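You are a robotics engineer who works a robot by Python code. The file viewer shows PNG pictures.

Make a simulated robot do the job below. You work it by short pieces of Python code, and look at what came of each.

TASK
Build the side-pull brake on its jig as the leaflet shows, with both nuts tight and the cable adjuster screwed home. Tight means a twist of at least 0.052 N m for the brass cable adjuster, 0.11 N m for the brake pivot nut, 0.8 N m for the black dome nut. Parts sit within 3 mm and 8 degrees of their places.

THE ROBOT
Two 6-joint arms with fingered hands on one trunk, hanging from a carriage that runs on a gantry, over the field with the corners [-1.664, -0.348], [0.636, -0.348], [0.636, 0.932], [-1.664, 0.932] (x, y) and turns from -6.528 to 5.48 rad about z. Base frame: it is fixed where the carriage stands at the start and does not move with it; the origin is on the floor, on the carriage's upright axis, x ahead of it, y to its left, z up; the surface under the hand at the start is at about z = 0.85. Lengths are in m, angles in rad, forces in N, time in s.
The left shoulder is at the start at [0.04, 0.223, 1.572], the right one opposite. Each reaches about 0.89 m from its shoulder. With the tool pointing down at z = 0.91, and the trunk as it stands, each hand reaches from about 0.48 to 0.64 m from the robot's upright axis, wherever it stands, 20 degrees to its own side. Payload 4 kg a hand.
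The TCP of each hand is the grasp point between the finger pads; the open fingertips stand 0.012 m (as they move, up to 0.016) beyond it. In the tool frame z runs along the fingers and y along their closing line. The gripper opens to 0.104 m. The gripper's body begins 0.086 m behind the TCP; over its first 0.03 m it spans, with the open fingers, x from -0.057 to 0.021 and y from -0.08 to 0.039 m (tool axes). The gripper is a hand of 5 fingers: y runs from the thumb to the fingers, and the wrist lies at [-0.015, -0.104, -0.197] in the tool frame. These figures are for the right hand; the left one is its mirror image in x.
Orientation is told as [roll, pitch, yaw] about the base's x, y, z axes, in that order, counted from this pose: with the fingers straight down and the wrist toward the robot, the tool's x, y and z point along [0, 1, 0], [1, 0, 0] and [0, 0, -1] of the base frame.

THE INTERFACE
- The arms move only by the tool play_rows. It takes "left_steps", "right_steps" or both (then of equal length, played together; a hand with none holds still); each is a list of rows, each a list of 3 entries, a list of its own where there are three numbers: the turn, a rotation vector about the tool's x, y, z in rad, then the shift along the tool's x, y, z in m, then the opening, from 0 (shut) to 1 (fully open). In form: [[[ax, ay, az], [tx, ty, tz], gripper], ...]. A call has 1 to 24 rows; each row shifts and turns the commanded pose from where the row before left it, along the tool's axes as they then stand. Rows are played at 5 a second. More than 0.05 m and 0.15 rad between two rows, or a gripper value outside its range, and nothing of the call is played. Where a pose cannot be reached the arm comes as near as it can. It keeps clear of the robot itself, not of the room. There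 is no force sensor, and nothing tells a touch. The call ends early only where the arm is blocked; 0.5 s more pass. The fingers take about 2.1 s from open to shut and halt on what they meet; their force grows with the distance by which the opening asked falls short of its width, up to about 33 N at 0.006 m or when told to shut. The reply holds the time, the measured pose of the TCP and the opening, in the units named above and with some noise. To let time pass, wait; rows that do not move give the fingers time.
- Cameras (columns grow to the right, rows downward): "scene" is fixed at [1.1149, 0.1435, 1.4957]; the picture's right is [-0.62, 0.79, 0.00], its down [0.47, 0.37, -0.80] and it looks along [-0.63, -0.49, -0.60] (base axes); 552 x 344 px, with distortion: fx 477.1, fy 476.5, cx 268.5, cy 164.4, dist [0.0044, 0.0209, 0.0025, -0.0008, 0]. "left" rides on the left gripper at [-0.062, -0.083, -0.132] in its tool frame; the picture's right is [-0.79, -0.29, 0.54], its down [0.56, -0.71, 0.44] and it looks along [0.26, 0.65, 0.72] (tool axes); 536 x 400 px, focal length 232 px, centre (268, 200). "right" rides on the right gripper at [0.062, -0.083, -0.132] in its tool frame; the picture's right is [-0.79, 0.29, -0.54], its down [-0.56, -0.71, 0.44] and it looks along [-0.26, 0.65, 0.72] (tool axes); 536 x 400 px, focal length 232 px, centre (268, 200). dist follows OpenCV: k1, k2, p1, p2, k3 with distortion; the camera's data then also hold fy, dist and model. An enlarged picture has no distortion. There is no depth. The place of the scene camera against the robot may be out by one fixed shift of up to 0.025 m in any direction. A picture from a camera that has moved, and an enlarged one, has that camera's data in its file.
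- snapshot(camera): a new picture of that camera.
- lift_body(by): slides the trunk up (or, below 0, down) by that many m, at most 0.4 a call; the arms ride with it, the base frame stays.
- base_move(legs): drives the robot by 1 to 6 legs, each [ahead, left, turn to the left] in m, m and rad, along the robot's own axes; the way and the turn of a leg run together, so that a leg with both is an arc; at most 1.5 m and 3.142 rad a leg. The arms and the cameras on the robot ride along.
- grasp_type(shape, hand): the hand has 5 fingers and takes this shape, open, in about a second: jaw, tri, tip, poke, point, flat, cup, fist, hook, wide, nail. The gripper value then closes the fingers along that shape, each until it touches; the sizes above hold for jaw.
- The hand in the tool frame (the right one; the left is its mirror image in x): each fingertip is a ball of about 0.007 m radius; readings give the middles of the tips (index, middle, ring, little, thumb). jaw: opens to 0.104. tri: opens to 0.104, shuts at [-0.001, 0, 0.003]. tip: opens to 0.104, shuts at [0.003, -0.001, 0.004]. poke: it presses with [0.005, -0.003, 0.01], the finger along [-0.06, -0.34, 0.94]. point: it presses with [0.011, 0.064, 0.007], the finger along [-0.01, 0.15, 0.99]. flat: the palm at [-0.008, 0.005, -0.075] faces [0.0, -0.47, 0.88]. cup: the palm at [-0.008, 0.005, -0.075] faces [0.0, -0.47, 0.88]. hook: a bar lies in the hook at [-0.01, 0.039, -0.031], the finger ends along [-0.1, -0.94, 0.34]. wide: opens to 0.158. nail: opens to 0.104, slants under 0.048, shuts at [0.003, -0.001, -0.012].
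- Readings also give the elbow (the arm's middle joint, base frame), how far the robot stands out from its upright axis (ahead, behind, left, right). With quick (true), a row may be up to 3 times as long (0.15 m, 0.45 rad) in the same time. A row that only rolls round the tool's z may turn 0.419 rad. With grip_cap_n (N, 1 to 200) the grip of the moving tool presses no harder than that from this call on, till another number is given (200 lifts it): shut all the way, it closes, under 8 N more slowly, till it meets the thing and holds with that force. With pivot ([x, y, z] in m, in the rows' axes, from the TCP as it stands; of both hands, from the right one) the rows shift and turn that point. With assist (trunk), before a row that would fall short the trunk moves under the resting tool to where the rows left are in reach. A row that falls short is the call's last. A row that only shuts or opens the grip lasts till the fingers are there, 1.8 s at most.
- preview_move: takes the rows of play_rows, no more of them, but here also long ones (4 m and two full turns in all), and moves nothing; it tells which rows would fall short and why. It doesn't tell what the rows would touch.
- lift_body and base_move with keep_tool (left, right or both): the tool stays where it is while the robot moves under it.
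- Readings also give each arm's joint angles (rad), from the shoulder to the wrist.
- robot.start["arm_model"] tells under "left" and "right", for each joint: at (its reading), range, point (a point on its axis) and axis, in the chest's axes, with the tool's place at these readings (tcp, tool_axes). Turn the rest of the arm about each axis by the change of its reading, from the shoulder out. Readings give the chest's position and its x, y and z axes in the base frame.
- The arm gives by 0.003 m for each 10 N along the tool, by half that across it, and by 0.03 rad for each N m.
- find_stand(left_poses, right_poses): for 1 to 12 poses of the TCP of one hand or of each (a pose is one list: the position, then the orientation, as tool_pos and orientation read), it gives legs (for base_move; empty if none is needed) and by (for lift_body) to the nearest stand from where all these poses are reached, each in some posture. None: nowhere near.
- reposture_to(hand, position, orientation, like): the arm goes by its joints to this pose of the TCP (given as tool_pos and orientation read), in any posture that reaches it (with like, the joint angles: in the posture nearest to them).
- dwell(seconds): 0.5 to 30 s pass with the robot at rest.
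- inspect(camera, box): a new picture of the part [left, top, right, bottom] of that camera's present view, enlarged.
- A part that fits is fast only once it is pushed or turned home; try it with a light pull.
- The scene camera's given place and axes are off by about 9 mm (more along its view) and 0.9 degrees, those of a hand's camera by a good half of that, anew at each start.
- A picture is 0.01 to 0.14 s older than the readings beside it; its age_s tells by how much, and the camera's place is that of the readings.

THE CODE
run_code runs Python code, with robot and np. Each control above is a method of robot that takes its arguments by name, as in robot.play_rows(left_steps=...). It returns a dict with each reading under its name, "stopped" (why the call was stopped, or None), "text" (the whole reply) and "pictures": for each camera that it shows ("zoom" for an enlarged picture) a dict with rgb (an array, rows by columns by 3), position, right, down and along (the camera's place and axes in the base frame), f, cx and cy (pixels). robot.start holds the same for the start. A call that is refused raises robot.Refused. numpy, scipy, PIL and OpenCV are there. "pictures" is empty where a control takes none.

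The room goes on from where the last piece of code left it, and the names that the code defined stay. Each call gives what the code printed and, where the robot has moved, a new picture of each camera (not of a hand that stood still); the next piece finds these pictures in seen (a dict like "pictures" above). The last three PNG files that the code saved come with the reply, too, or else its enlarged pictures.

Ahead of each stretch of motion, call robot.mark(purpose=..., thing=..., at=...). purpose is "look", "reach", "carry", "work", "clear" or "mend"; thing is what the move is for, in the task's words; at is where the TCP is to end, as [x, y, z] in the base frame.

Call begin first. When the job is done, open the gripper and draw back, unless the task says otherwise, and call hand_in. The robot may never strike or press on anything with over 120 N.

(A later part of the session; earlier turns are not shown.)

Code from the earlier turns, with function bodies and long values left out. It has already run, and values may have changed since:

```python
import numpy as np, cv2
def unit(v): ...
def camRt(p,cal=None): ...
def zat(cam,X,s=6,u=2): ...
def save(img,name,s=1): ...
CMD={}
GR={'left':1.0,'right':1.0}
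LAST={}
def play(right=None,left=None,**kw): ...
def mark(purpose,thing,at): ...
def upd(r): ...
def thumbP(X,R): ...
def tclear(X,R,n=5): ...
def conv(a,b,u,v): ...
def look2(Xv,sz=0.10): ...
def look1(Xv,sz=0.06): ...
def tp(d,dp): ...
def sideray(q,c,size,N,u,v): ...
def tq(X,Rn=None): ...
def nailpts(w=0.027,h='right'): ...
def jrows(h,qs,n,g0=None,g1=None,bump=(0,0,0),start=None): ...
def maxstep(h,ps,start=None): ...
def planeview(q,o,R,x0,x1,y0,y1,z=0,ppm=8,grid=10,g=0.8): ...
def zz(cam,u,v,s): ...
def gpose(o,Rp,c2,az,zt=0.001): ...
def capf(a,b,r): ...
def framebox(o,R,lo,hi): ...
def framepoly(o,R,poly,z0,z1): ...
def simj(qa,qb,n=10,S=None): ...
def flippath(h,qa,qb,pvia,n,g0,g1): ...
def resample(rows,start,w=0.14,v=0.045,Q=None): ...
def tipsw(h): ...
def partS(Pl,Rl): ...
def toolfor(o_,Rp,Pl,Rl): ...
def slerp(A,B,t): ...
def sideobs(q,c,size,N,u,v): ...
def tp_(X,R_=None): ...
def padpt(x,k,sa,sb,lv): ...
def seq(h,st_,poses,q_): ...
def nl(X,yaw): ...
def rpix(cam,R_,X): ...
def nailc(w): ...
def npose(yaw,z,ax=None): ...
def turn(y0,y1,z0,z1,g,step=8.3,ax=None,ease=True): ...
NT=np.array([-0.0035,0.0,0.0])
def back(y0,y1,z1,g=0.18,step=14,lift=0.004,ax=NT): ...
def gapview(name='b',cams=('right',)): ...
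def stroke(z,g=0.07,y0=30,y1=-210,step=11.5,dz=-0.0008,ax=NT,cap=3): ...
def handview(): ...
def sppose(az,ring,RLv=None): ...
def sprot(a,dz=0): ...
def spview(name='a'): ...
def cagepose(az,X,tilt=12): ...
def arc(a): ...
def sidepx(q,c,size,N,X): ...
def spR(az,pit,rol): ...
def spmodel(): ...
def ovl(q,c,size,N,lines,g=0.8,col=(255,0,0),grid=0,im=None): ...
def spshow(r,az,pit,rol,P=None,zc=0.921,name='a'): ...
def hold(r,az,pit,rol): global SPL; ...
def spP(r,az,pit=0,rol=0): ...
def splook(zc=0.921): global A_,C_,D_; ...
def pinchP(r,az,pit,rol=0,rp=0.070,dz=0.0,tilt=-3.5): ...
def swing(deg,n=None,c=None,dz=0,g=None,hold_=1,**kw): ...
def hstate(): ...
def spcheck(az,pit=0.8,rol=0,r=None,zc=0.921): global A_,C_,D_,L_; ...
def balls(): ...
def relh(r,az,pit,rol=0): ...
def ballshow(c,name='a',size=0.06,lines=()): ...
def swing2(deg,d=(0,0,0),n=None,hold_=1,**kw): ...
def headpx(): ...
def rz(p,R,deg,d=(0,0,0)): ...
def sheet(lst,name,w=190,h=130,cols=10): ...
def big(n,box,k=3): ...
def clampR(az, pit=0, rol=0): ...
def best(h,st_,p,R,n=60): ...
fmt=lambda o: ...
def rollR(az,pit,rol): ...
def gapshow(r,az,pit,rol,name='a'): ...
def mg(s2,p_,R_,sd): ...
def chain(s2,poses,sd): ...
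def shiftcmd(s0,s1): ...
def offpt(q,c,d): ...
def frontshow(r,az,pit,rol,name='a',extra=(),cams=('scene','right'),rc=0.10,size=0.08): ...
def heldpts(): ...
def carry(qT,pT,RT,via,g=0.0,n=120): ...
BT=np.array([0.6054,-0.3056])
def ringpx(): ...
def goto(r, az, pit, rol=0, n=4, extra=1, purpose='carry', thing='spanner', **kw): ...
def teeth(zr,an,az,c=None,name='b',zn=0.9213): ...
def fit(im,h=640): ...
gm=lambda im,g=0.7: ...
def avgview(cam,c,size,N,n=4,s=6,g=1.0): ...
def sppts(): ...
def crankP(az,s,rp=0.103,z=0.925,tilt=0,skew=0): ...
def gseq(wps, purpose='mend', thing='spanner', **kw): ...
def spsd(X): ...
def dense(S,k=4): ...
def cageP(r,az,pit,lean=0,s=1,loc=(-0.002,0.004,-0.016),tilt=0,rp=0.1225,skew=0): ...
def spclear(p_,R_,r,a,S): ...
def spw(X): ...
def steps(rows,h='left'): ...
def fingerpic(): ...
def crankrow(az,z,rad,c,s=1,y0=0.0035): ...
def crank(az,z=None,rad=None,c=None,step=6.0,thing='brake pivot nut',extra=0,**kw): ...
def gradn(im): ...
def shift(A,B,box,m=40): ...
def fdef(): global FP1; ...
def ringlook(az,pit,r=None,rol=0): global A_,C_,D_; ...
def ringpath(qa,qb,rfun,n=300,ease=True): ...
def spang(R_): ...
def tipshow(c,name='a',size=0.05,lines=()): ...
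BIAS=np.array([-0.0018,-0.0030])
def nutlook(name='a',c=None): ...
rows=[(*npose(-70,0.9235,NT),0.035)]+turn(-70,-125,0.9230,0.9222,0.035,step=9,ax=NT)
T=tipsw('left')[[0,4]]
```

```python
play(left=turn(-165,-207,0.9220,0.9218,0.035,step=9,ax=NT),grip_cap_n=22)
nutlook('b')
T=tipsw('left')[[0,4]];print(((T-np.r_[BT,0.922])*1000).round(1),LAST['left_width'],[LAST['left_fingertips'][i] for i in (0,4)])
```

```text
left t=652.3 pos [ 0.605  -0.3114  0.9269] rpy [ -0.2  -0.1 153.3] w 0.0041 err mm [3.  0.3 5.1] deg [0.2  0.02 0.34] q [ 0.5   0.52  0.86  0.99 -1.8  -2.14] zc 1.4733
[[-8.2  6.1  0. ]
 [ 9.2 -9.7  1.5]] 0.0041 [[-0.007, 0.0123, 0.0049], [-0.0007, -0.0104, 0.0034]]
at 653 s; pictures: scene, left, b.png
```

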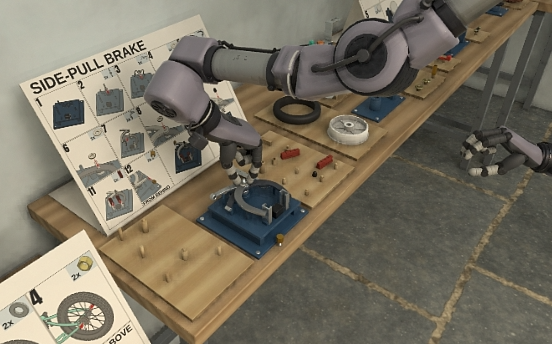

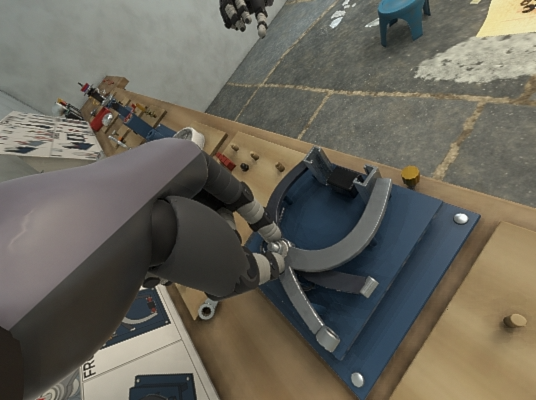

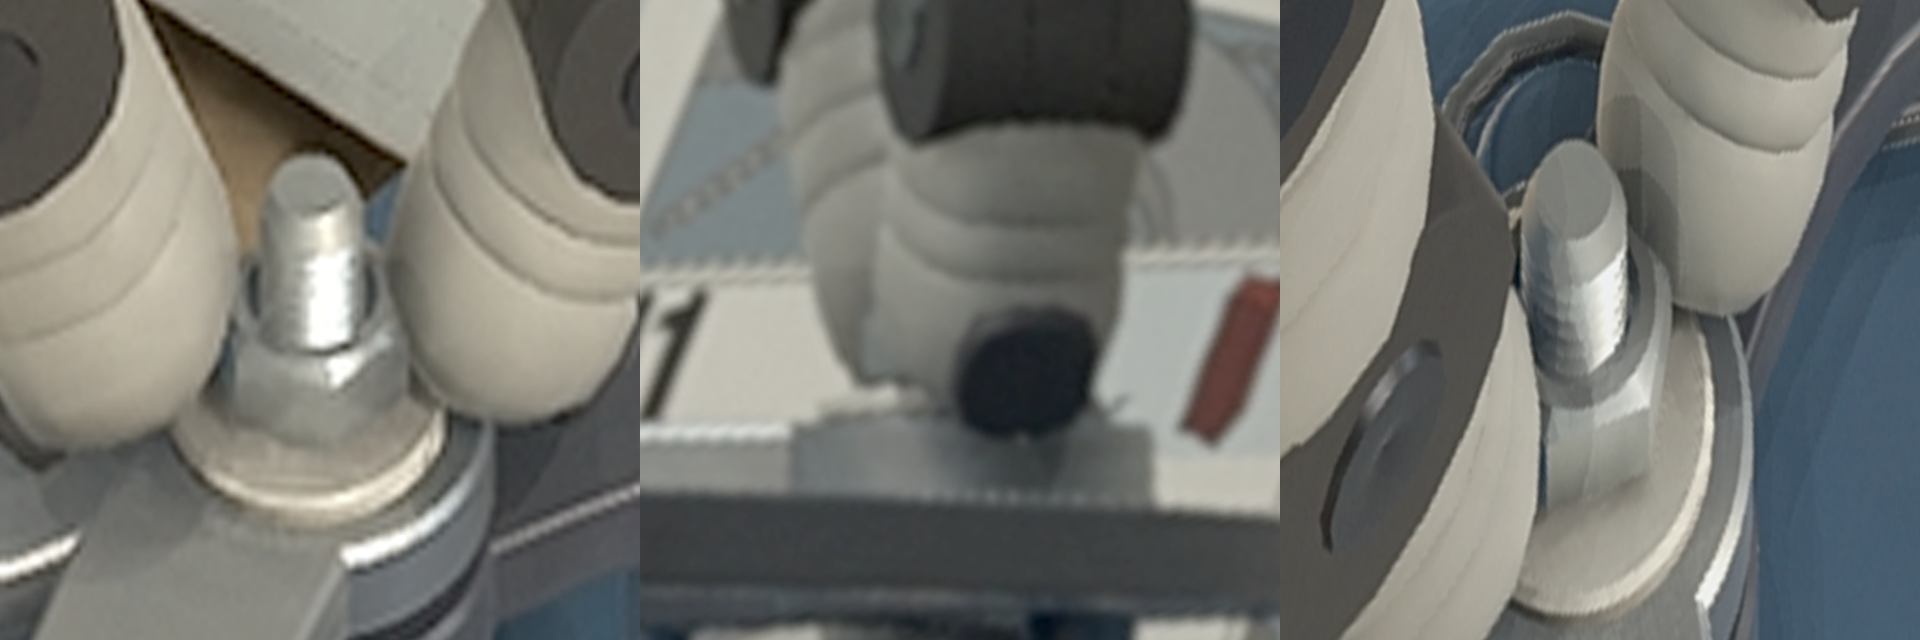

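```python
def regrip(y0,y1,z=0.9262,g=0.16):
    z0=CMD['left'][0][2]
    rows=[(*npose(y0,z0+0.0035,NT),g)]
    r2=turn(y0,y1,z+0.002,z,g,step=17,ax=NT)
    rows+=[(p_+[0,0,0.002*min(1,2.5*np.sin(np.pi*(i+1)/len(r2)))],R_,g_) for i,(p_,R_,g_) in enumerate(r2)]
    play(left=rows,grip_cap_n=3)
regrip(-207,-27)
tipshow(np.r_[BT,0.922],'a')
```

```text
Traceback (most recent call last):
  File "code422", line 7, in <module>
    regrip(-207,-27)
    ~~~~~~^^^^^^^^^^
  File "code422", line 6, in regrip
    play(left=rows,grip_cap_n=3)
    ~~~~^^^^^^^^^^^^^^^^^^^^^^^^
Refused: row 2 steps farther than a row can; nothing moved
at 653 s; pictures: scene
```

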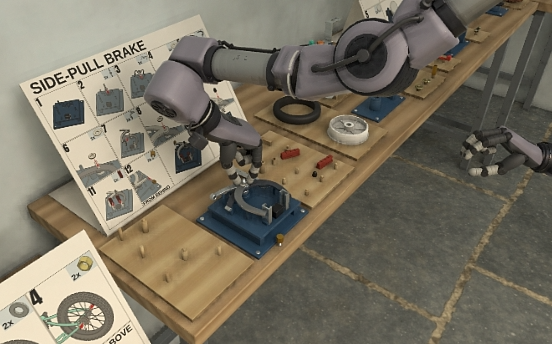

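```python
def regrip(y0,y1,z=0.9262,g=0.16):
    rows=[(*npose(y0,z+0.0015,NT),g)]
    r2=turn(y0,y1,z+0.0015,z,g,step=16,ax=NT)
    rows+=[(p_+[0,0,0.002*min(1,1.5*np.sin(np.pi*(i+1)/len(r2)))],R_,g_) for i,(p_,R_,g_) in enumerate(r2)]
    play(left=rows,grip_cap_n=3)
regrip(-207,-27)
tipshow(np.r_[BT,0.922],'a')
```

```text
left t=655.9 pos [ 0.6076 -0.3046  0.9289] rpy [  0.    0.1 -26.9] w 0.0161 err mm [2.4 0.9 2.7] deg [0.05 0.05 0.14] q [ 0.    0.22  1.51 -0.41 -1.35  1.38] zc 1.4723
tips rel bolt [[12.5, -11.4, 2.0], [-11.8, 7.9, 4.0]] tool [[-0.0064, 0.0148, 0.0048], [-0.0002, -0.0156, 0.0029]] 0.0161
at 656 s; pictures: scene, left, a.png
```

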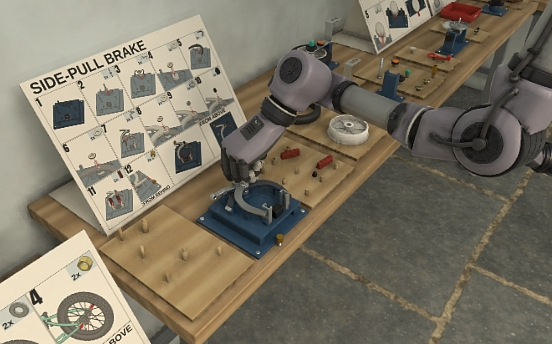

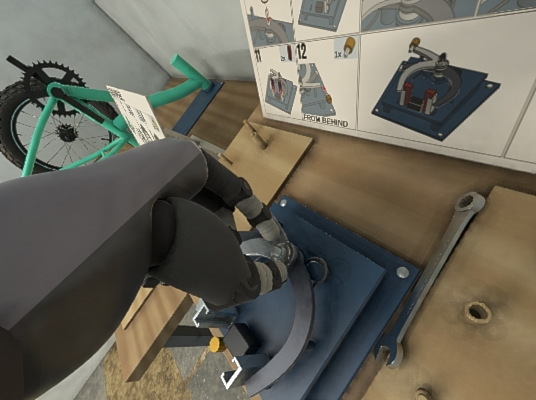

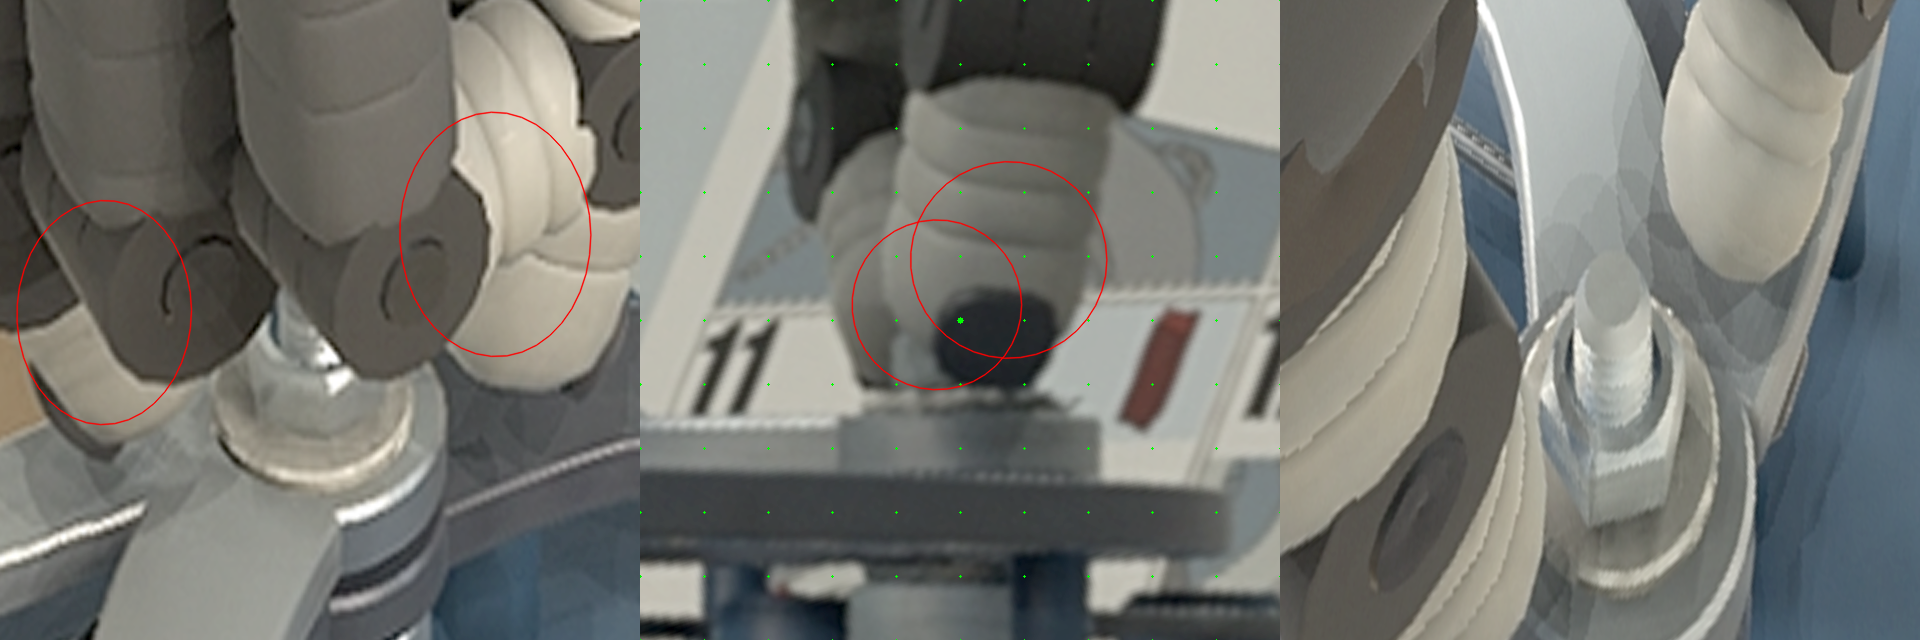

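```python
def nutgrab(y0,cap=20):
    play(left=[(*npose(y0,0.9250,NT),0.16),(*npose(y0,0.9250,NT),0.075),(*npose(y0,0.9248,NT),0.075)],grip_cap_n=3)
nutgrab(-27)
nutlook('a')
rows=[(*npose(-27,0.9235,NT),0.035)]+turn(-27,-77,0.9230,0.9222,0.035,step=9,ax=NT)
play(left=rows,grip_cap_n=20)
nutlook('b')
T=tipsw('left')[[0,4]];print(((T-np.r_[BT,0.922])*1000).round(1),LAST['left_width'],[LAST['left_fingertips'][i] for i in (0,4)])
```

```text
left t=657.4 pos [ 0.6074 -0.3052  0.9279] rpy [ -0.1   0.1 -27.1] w 0.0087 err mm [2.3 0.3 3.1] deg [-0.02  0.08 -0.06] q [-0.    0.22  1.51 -0.41 -1.35  1.38] zc 1.4724
left t=663.2 pos [ 0.6113 -0.3101  0.9282] rpy [ -0.1  -0.5 -77. ] w 0.0042 err mm [ 4.3 -2.3  6. ] deg [-0.51  0.03  0.02] q [-0.19  0.44  1.66  0.08 -0.89  0.61] zc 1.4723
[[ 0.6 -7.8  3.8]
 [ 7.8 -4.9  6.8]] 0.0042 [[-0.0059, 0.002, 0.0024], [0.0017, 0.0008, -0.0006]]
at 663 s; pictures: scene, left, a.png, b.png
```

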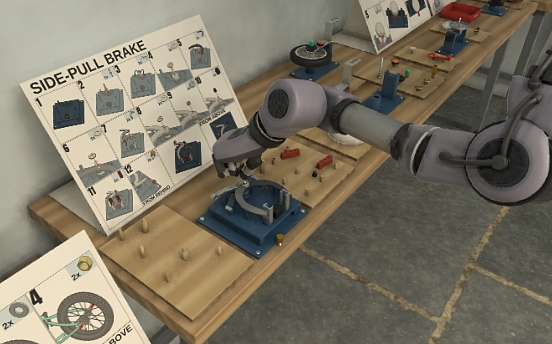

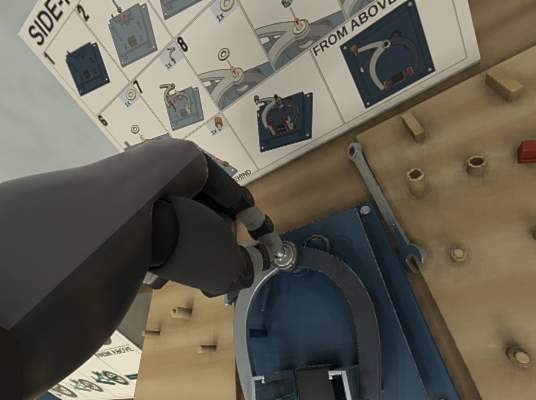

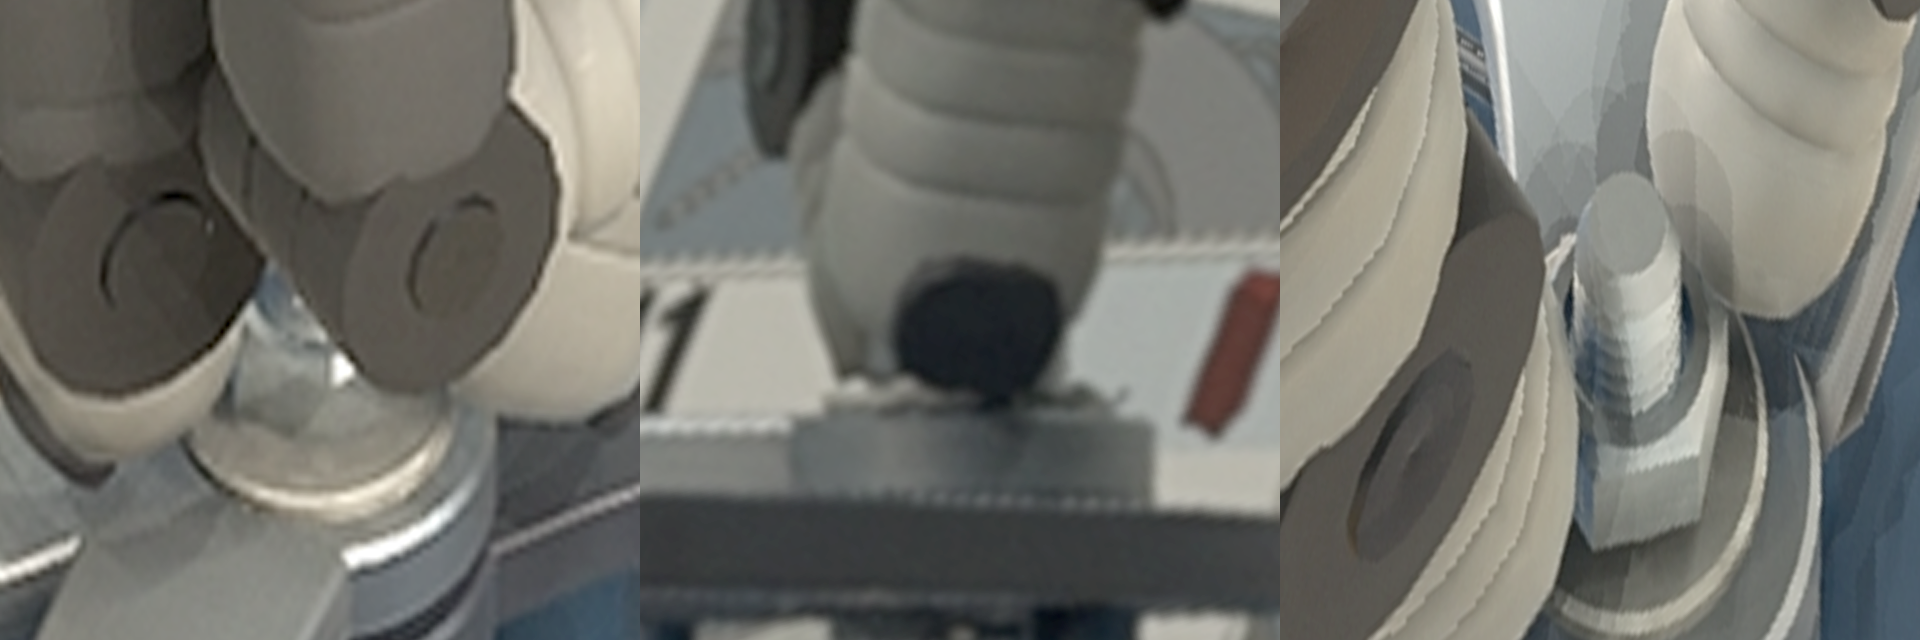

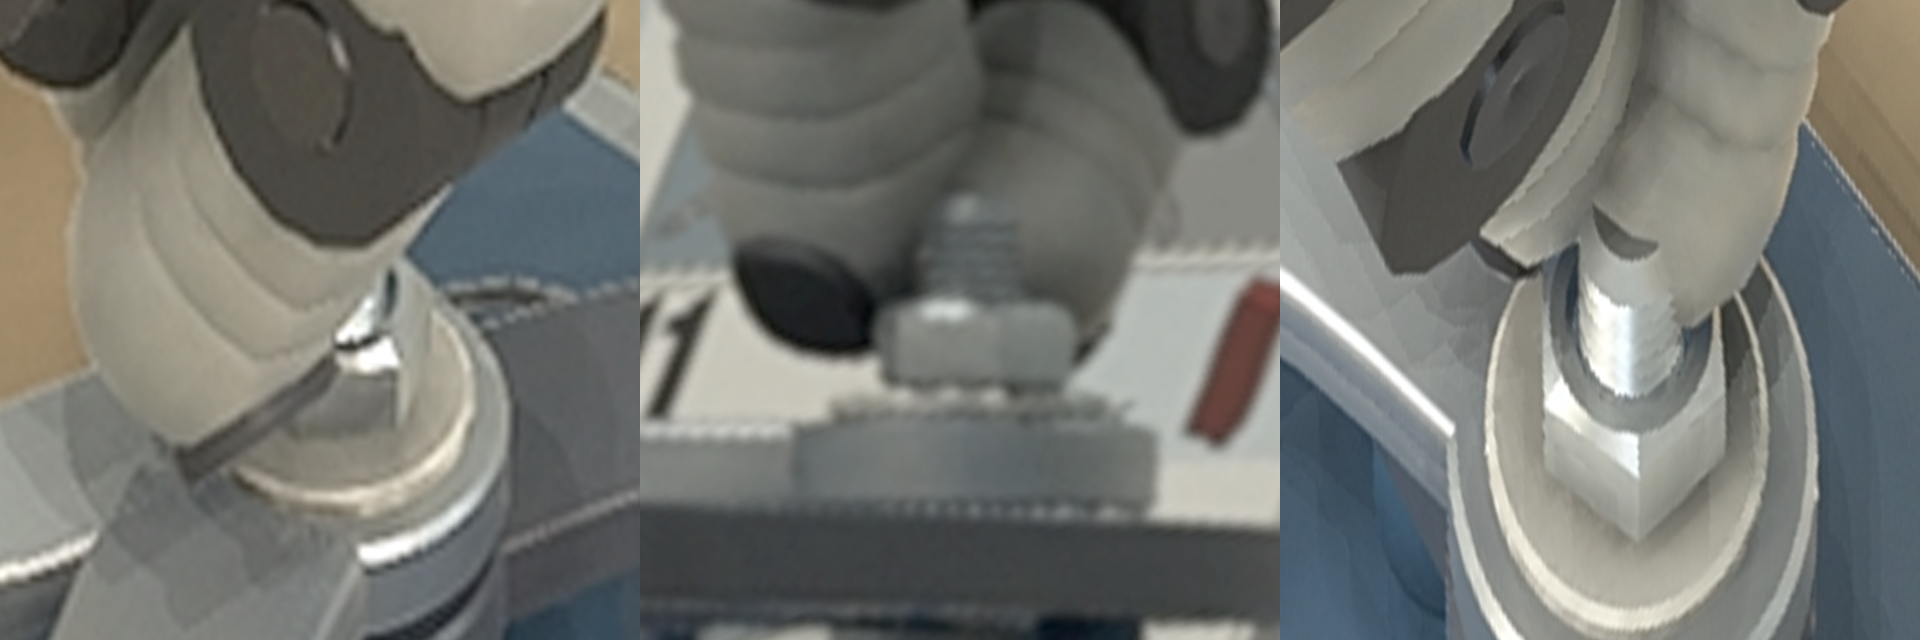

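```python
mark('mend','brake pivot nut',np.r_[BT,0.926])
z=0.9262
rows=[(*npose(-77,z+0.001,NT),0.16),(*npose(-77,z+0.003,NT),0.16)]+turn(-77,-58,z+0.003,z,0.16,step=8,ax=NT)
play(left=rows,grip_cap_n=3)
tipshow(np.r_[BT,0.922],'a')
```

```text
left t=664.8 pos [ 0.6085 -0.3047  0.9289] rpy [ -0.3   0.  -58. ] w 0.0194 err mm [2.  2.  2.7] deg [-0.15  0.27 -0.01] q [-0.14  0.35  1.64 -0.16 -1.06  0.94] zc 1.4723
tips rel bolt [[4.4, -15.7, 2.9], [-5.0, 14.4, 4.1]] tool [[-0.0077, 0.0147, 0.004], [0.0003, -0.0158, 0.0028]] 0.0194
at 665 s; pictures: scene, left, a.png
```

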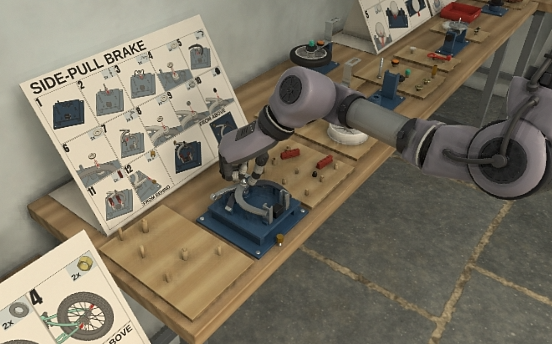

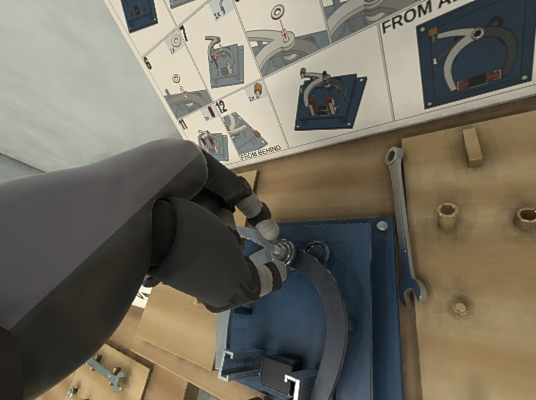

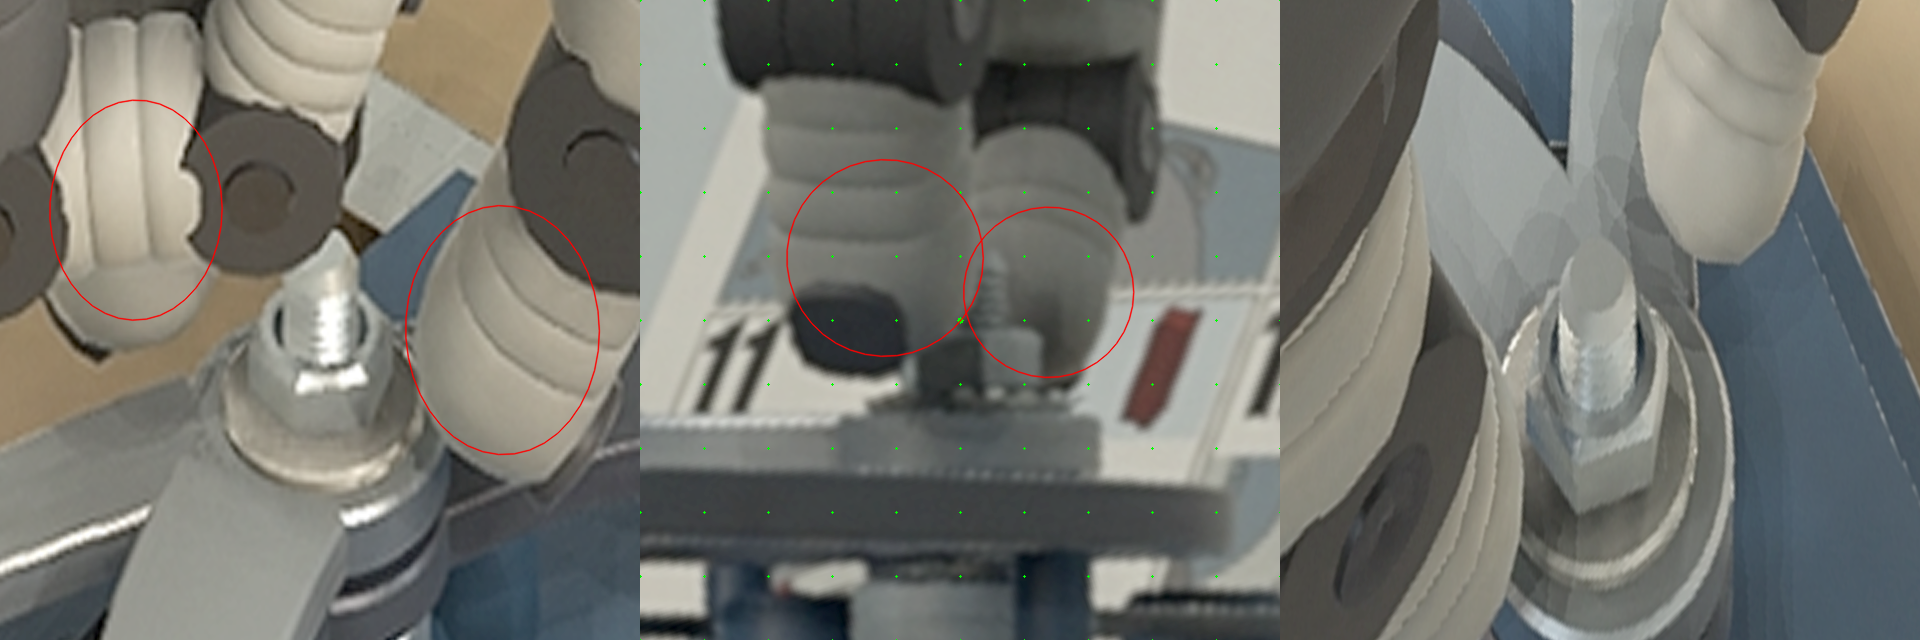

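```python
mark('work','brake pivot nut',np.r_[BT,0.926])
BIAS0=BIAS.copy(); BIAS=BIAS0+np.array([-0.0018,-0.0011])
nutgrab(-58)
tipshow(np.r_[BT,0.922],'a'); nutlook('b')
```

```text
left t=666.4 pos [ 0.6066 -0.308   0.9277] rpy [ -0.2  -0.1 -58.1] w 0.009 err mm [ 1.8 -0.2  2.9] deg [-0.18  0.17 -0.11] q [-0.13  0.34  1.63 -0.16 -1.05  0.93] zc 1.4724
tips rel bolt [[-0.3, -12.9, 1.7], [-4.5, 6.7, 3.2]] tool [[-0.0068, 0.0081, 0.004], [0.0, -0.0108, 0.0024]] 0.009
at 666 s; pictures: scene, left, a.png, b.png
```

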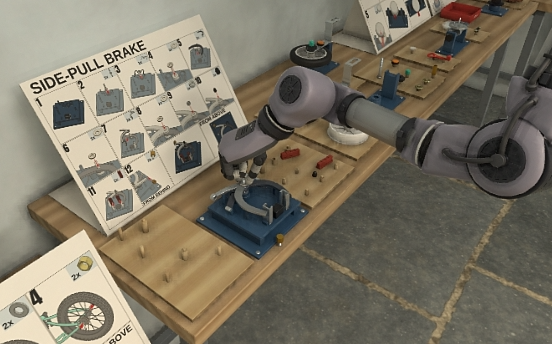

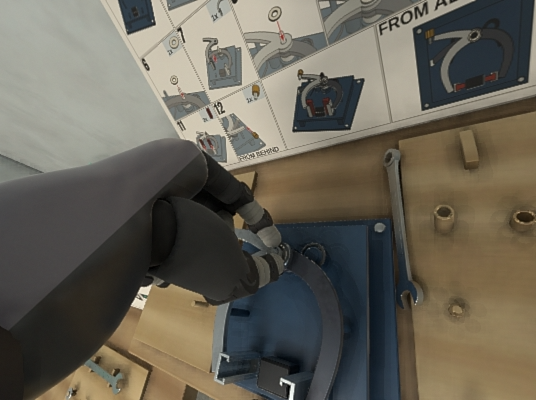

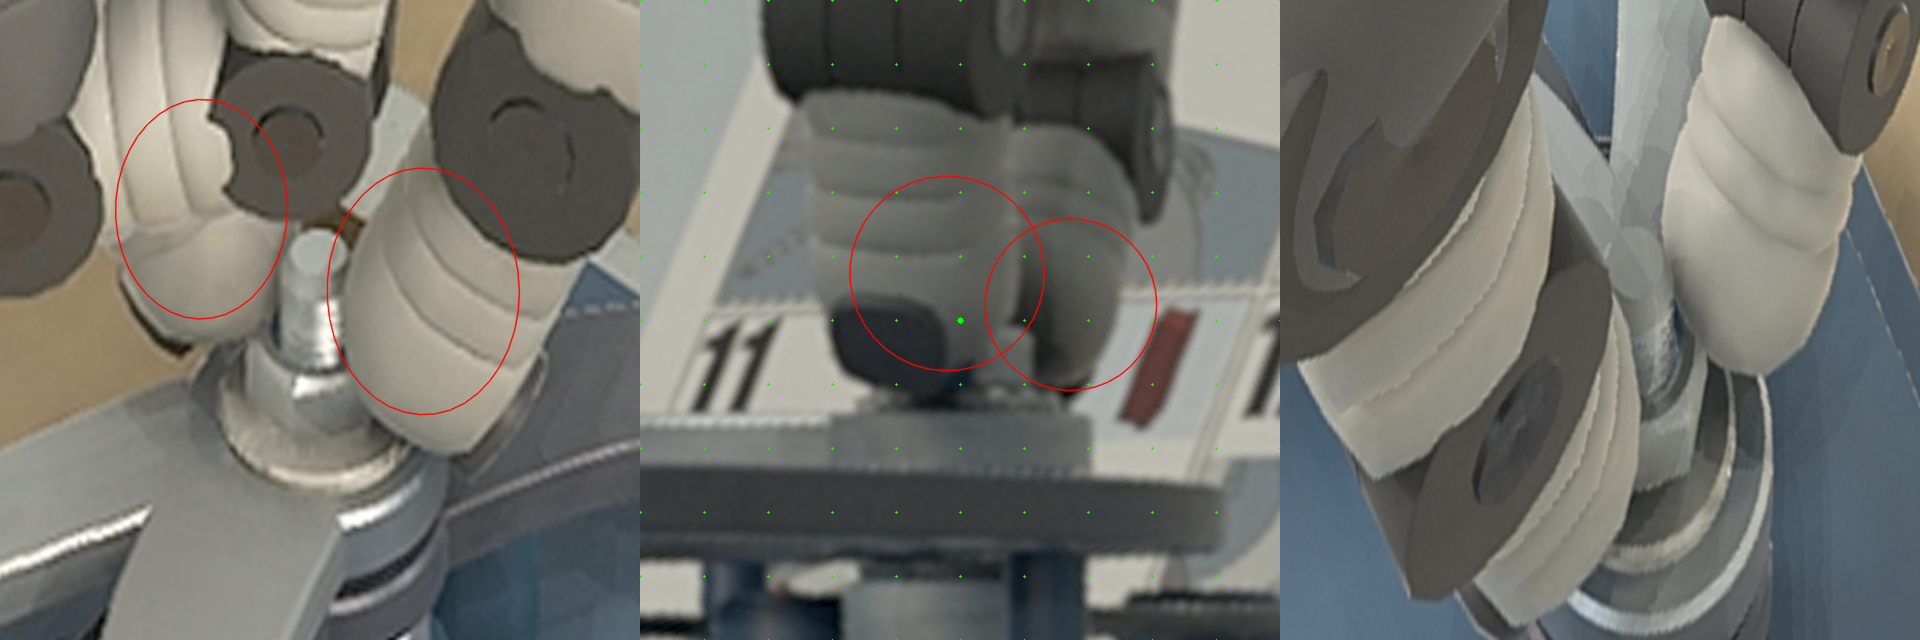

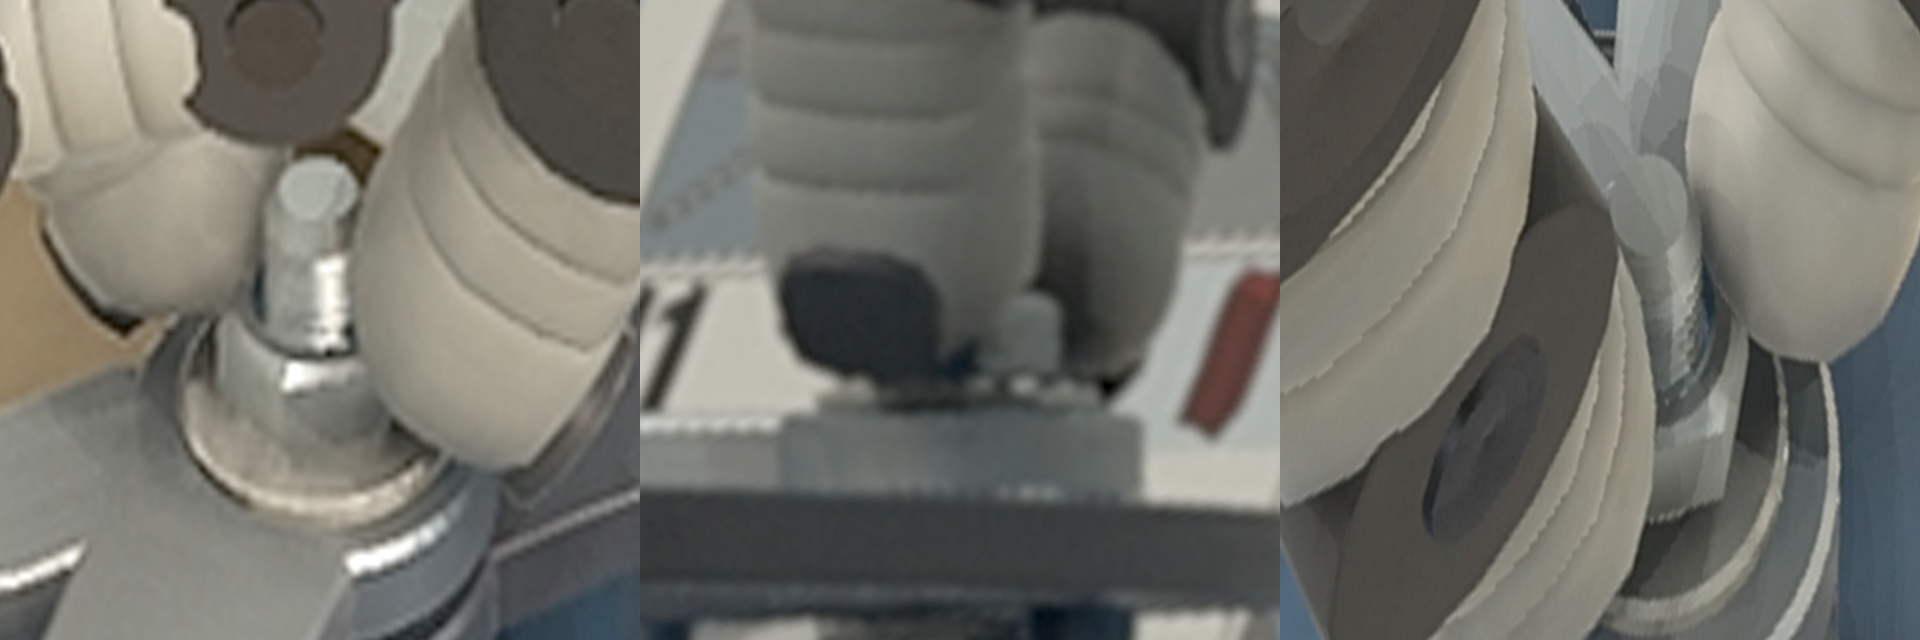

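```python
rows=[(*npose(-58,0.9235,NT),0.035)]+turn(-58,-86,0.9230,0.9224,0.035,step=8,ax=NT)
play(left=rows,grip_cap_n=22)
nutlook('b')
T=tipsw('left')[[0,4]];print(((T-np.r_[BT,0.922])*1000).round(1),LAST['left_width'],[LAST['left_fingertips'][i] for i in (0,4)])
```

```text
left t=667.8 pos [ 0.607  -0.3098  0.929 ] rpy [ -0.   -0.1 -85.9] w 0.0087 err mm [ 1.7 -0.3  6.6] deg [-0.15  0.02  0.1 ] q [-0.2   0.48  1.67  0.22 -0.86  0.43] zc 1.4724
[[ -3.5 -10.6   4. ]
 [  0.2   5.4   4.2]] 0.0087 [[-0.0055, 0.006, 0.003], [-0.0007, -0.0097, 0.0028]]
at 668 s; pictures: scene, left, b.png
```

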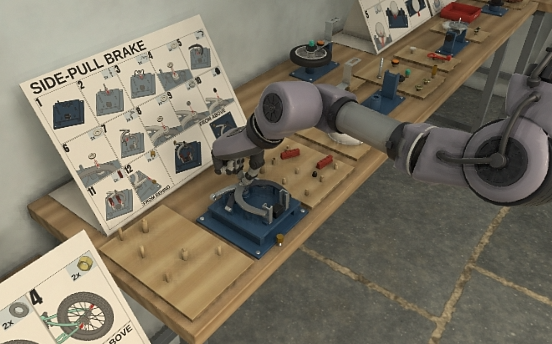

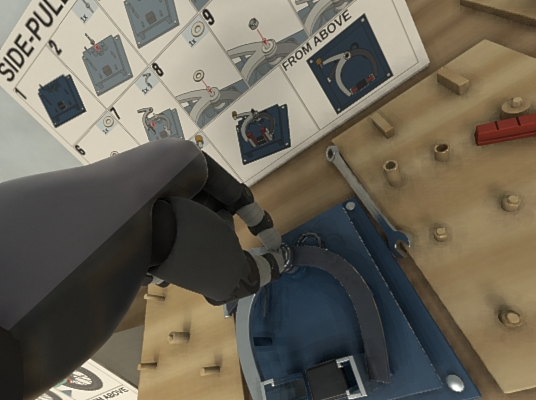

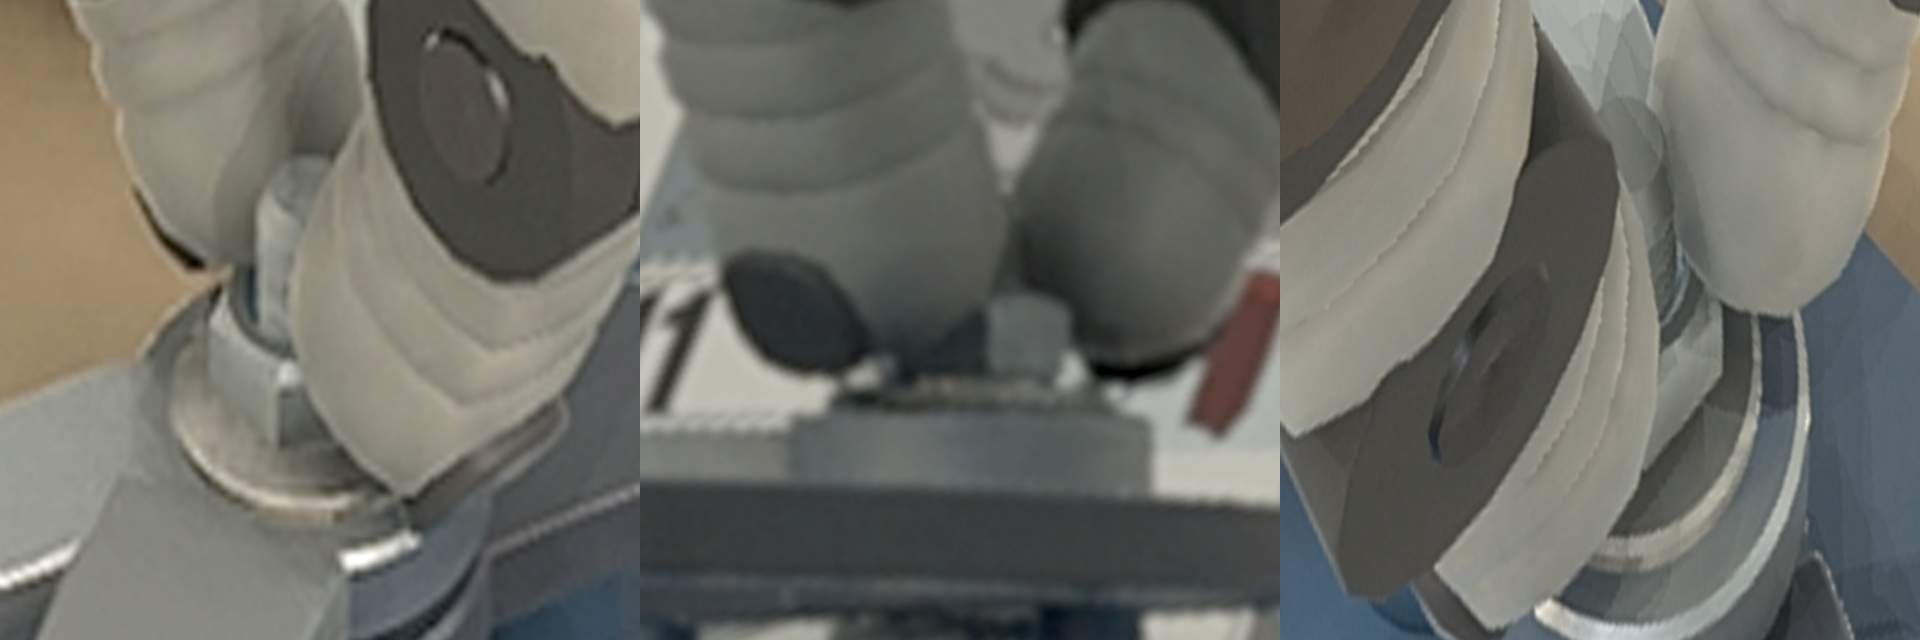

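```python
mark('mend','brake pivot nut',np.r_[BT,0.927])
BIAS=BIAS0+np.array([-0.0009,-0.0005])
N3=np.array([0.0012,-0.0016,0])
rows=[(*npose(-86,0.9265,NT),0.2),(*npose(-84,0.933,NT),0.35),(*npose(-78,0.940,NT*0.5+N3*0.5),0.5),(*npose(-72,0.943,N3),0.6)]
play(left=rows,grip_cap_n=3)
upd(robot.grasp_type(shape='tri',hand='left')); GR['left']=1.0
zs=np.linspace(0.943,0.9295,9)[1:]; gs=np.linspace(1,0.15,9)[1:]
rows=[(*npose(-70,z_,N3),g_) for z_,g_ in zip(0.943-(0.943-0.9295)*np.linspace(0,1,10)[1:]**2,np.linspace(1,0.15,10)[1:])]
play(left=rows+[rows[-1]],grip_cap_n=200)
def tri3show(name='a',size=0.05):
    c=np.r_[BT,0.922]; T=tipsw('left')[[0,1,4]]; ims=[]
    for cam in ('scene','right','left'):
        q_=zat(cam,c,6 if cam!='left' else 4,2); o=camRt(q_)[1]; L=[]
        for x,r_ in zip(T,(0.0068,0.0068,0.0075)):
            d=unit(x-o); a=unit(np.cross(d,[0,0,1.])); b=np.cross(d,a); t=np.linspace(0,2*np.pi,40)[:,None]
            L.append(x+r_*(np.cos(t)*a+np.sin(t)*b))
        ims.append(ovl(q_,c,size,640,L if cam!='left' else [],g=0.7,grid=0.005 if cam=='right' else 0))
    save(np.hstack(ims),name); print('tips rel bolt',((T-c)*1000).round(1).tolist(),'tool',[LAST['left_fingertips'][i] for i in (0,1,4)],LAST['left_width'])
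tri3show()
```

```text
left t=669.0 pos [ 0.6041 -0.3106  0.9466] rpy [ -0.2  -0.1 -71.7] w 0.0271 err mm [2.  0.4 3.6] deg [-0.2   0.15  0.35] q [-0.18  0.43  1.72  0.02 -1.    0.71] zc 1.4723
left t=673.6 pos [ 0.6039 -0.3099  0.9312] rpy [ -0.3  -0.2 -70.1] w 0.0163 err mm [1.7 1.1 1.7] deg [-0.27  0.17 -0.1 ] q [-0.16  0.4   1.66 -0.02 -0.97  0.73] zc 1.4723
tips rel bolt [[-3.7, -19.1, 5.2], [12.6, -13.4, 6.2], [-6.2, 8.9, 7.2]] tool [[-0.0071, 0.0132, 0.0041], [0.0102, 0.0134, 0.003], [0.0001, -0.014, 0.0019]] 0.0163
at 674 s; pictures: scene, left, a.png
```

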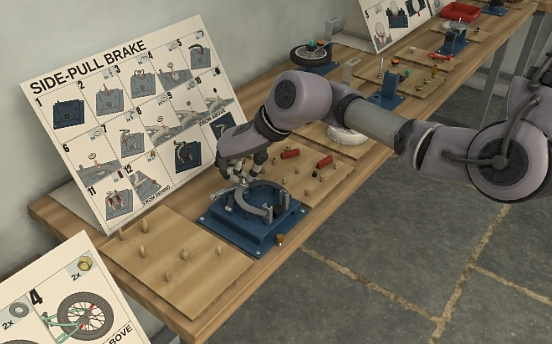

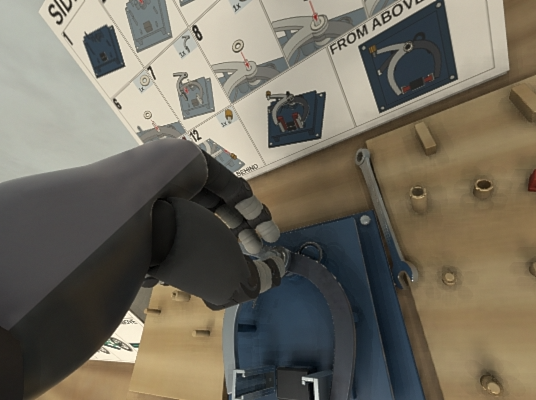

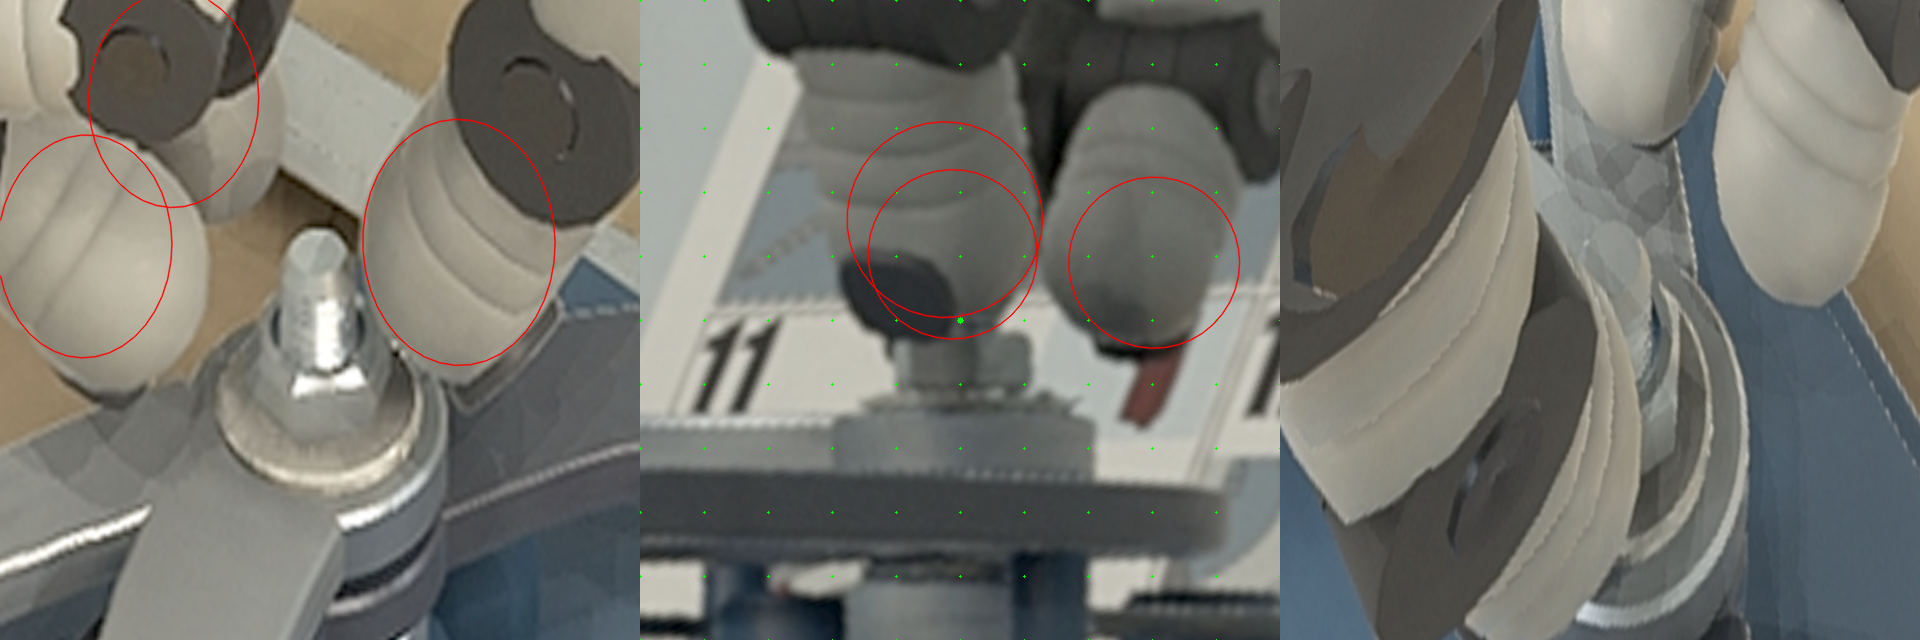

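```python
mark('work','brake pivot nut',np.r_[BT,0.926])
play(left=[(*npose(-70,0.9268,N3),0.15),(*npose(-70,0.9246,N3),0.15),(*npose(-70,0.9246,N3),0.065),(*npose(-70,0.9244,N3),0.065)],grip_cap_n=3)
tri3show('a'); nutlook('b')
```

```text
left t=676.2 pos [ 0.6045 -0.3111  0.9278] rpy [ -0.2  -0.  -70.1] w 0.007 err mm [ 2.4 -0.1  3.4] deg [-0.12  0.21 -0.08] q [-0.16  0.39  1.65 -0.02 -0.96  0.73] zc 1.4724
tips rel bolt [[-2.9, -19.4, 1.4], [13.2, -11.6, 1.6], [-4.3, 6.9, 2.1]] tool [[-0.0065, 0.0122, 0.0045], [0.0113, 0.0103, 0.0042], [0.0012, -0.013, 0.0037]] 0.007
at 678 s; pictures: scene, left, a.png, b.png
```

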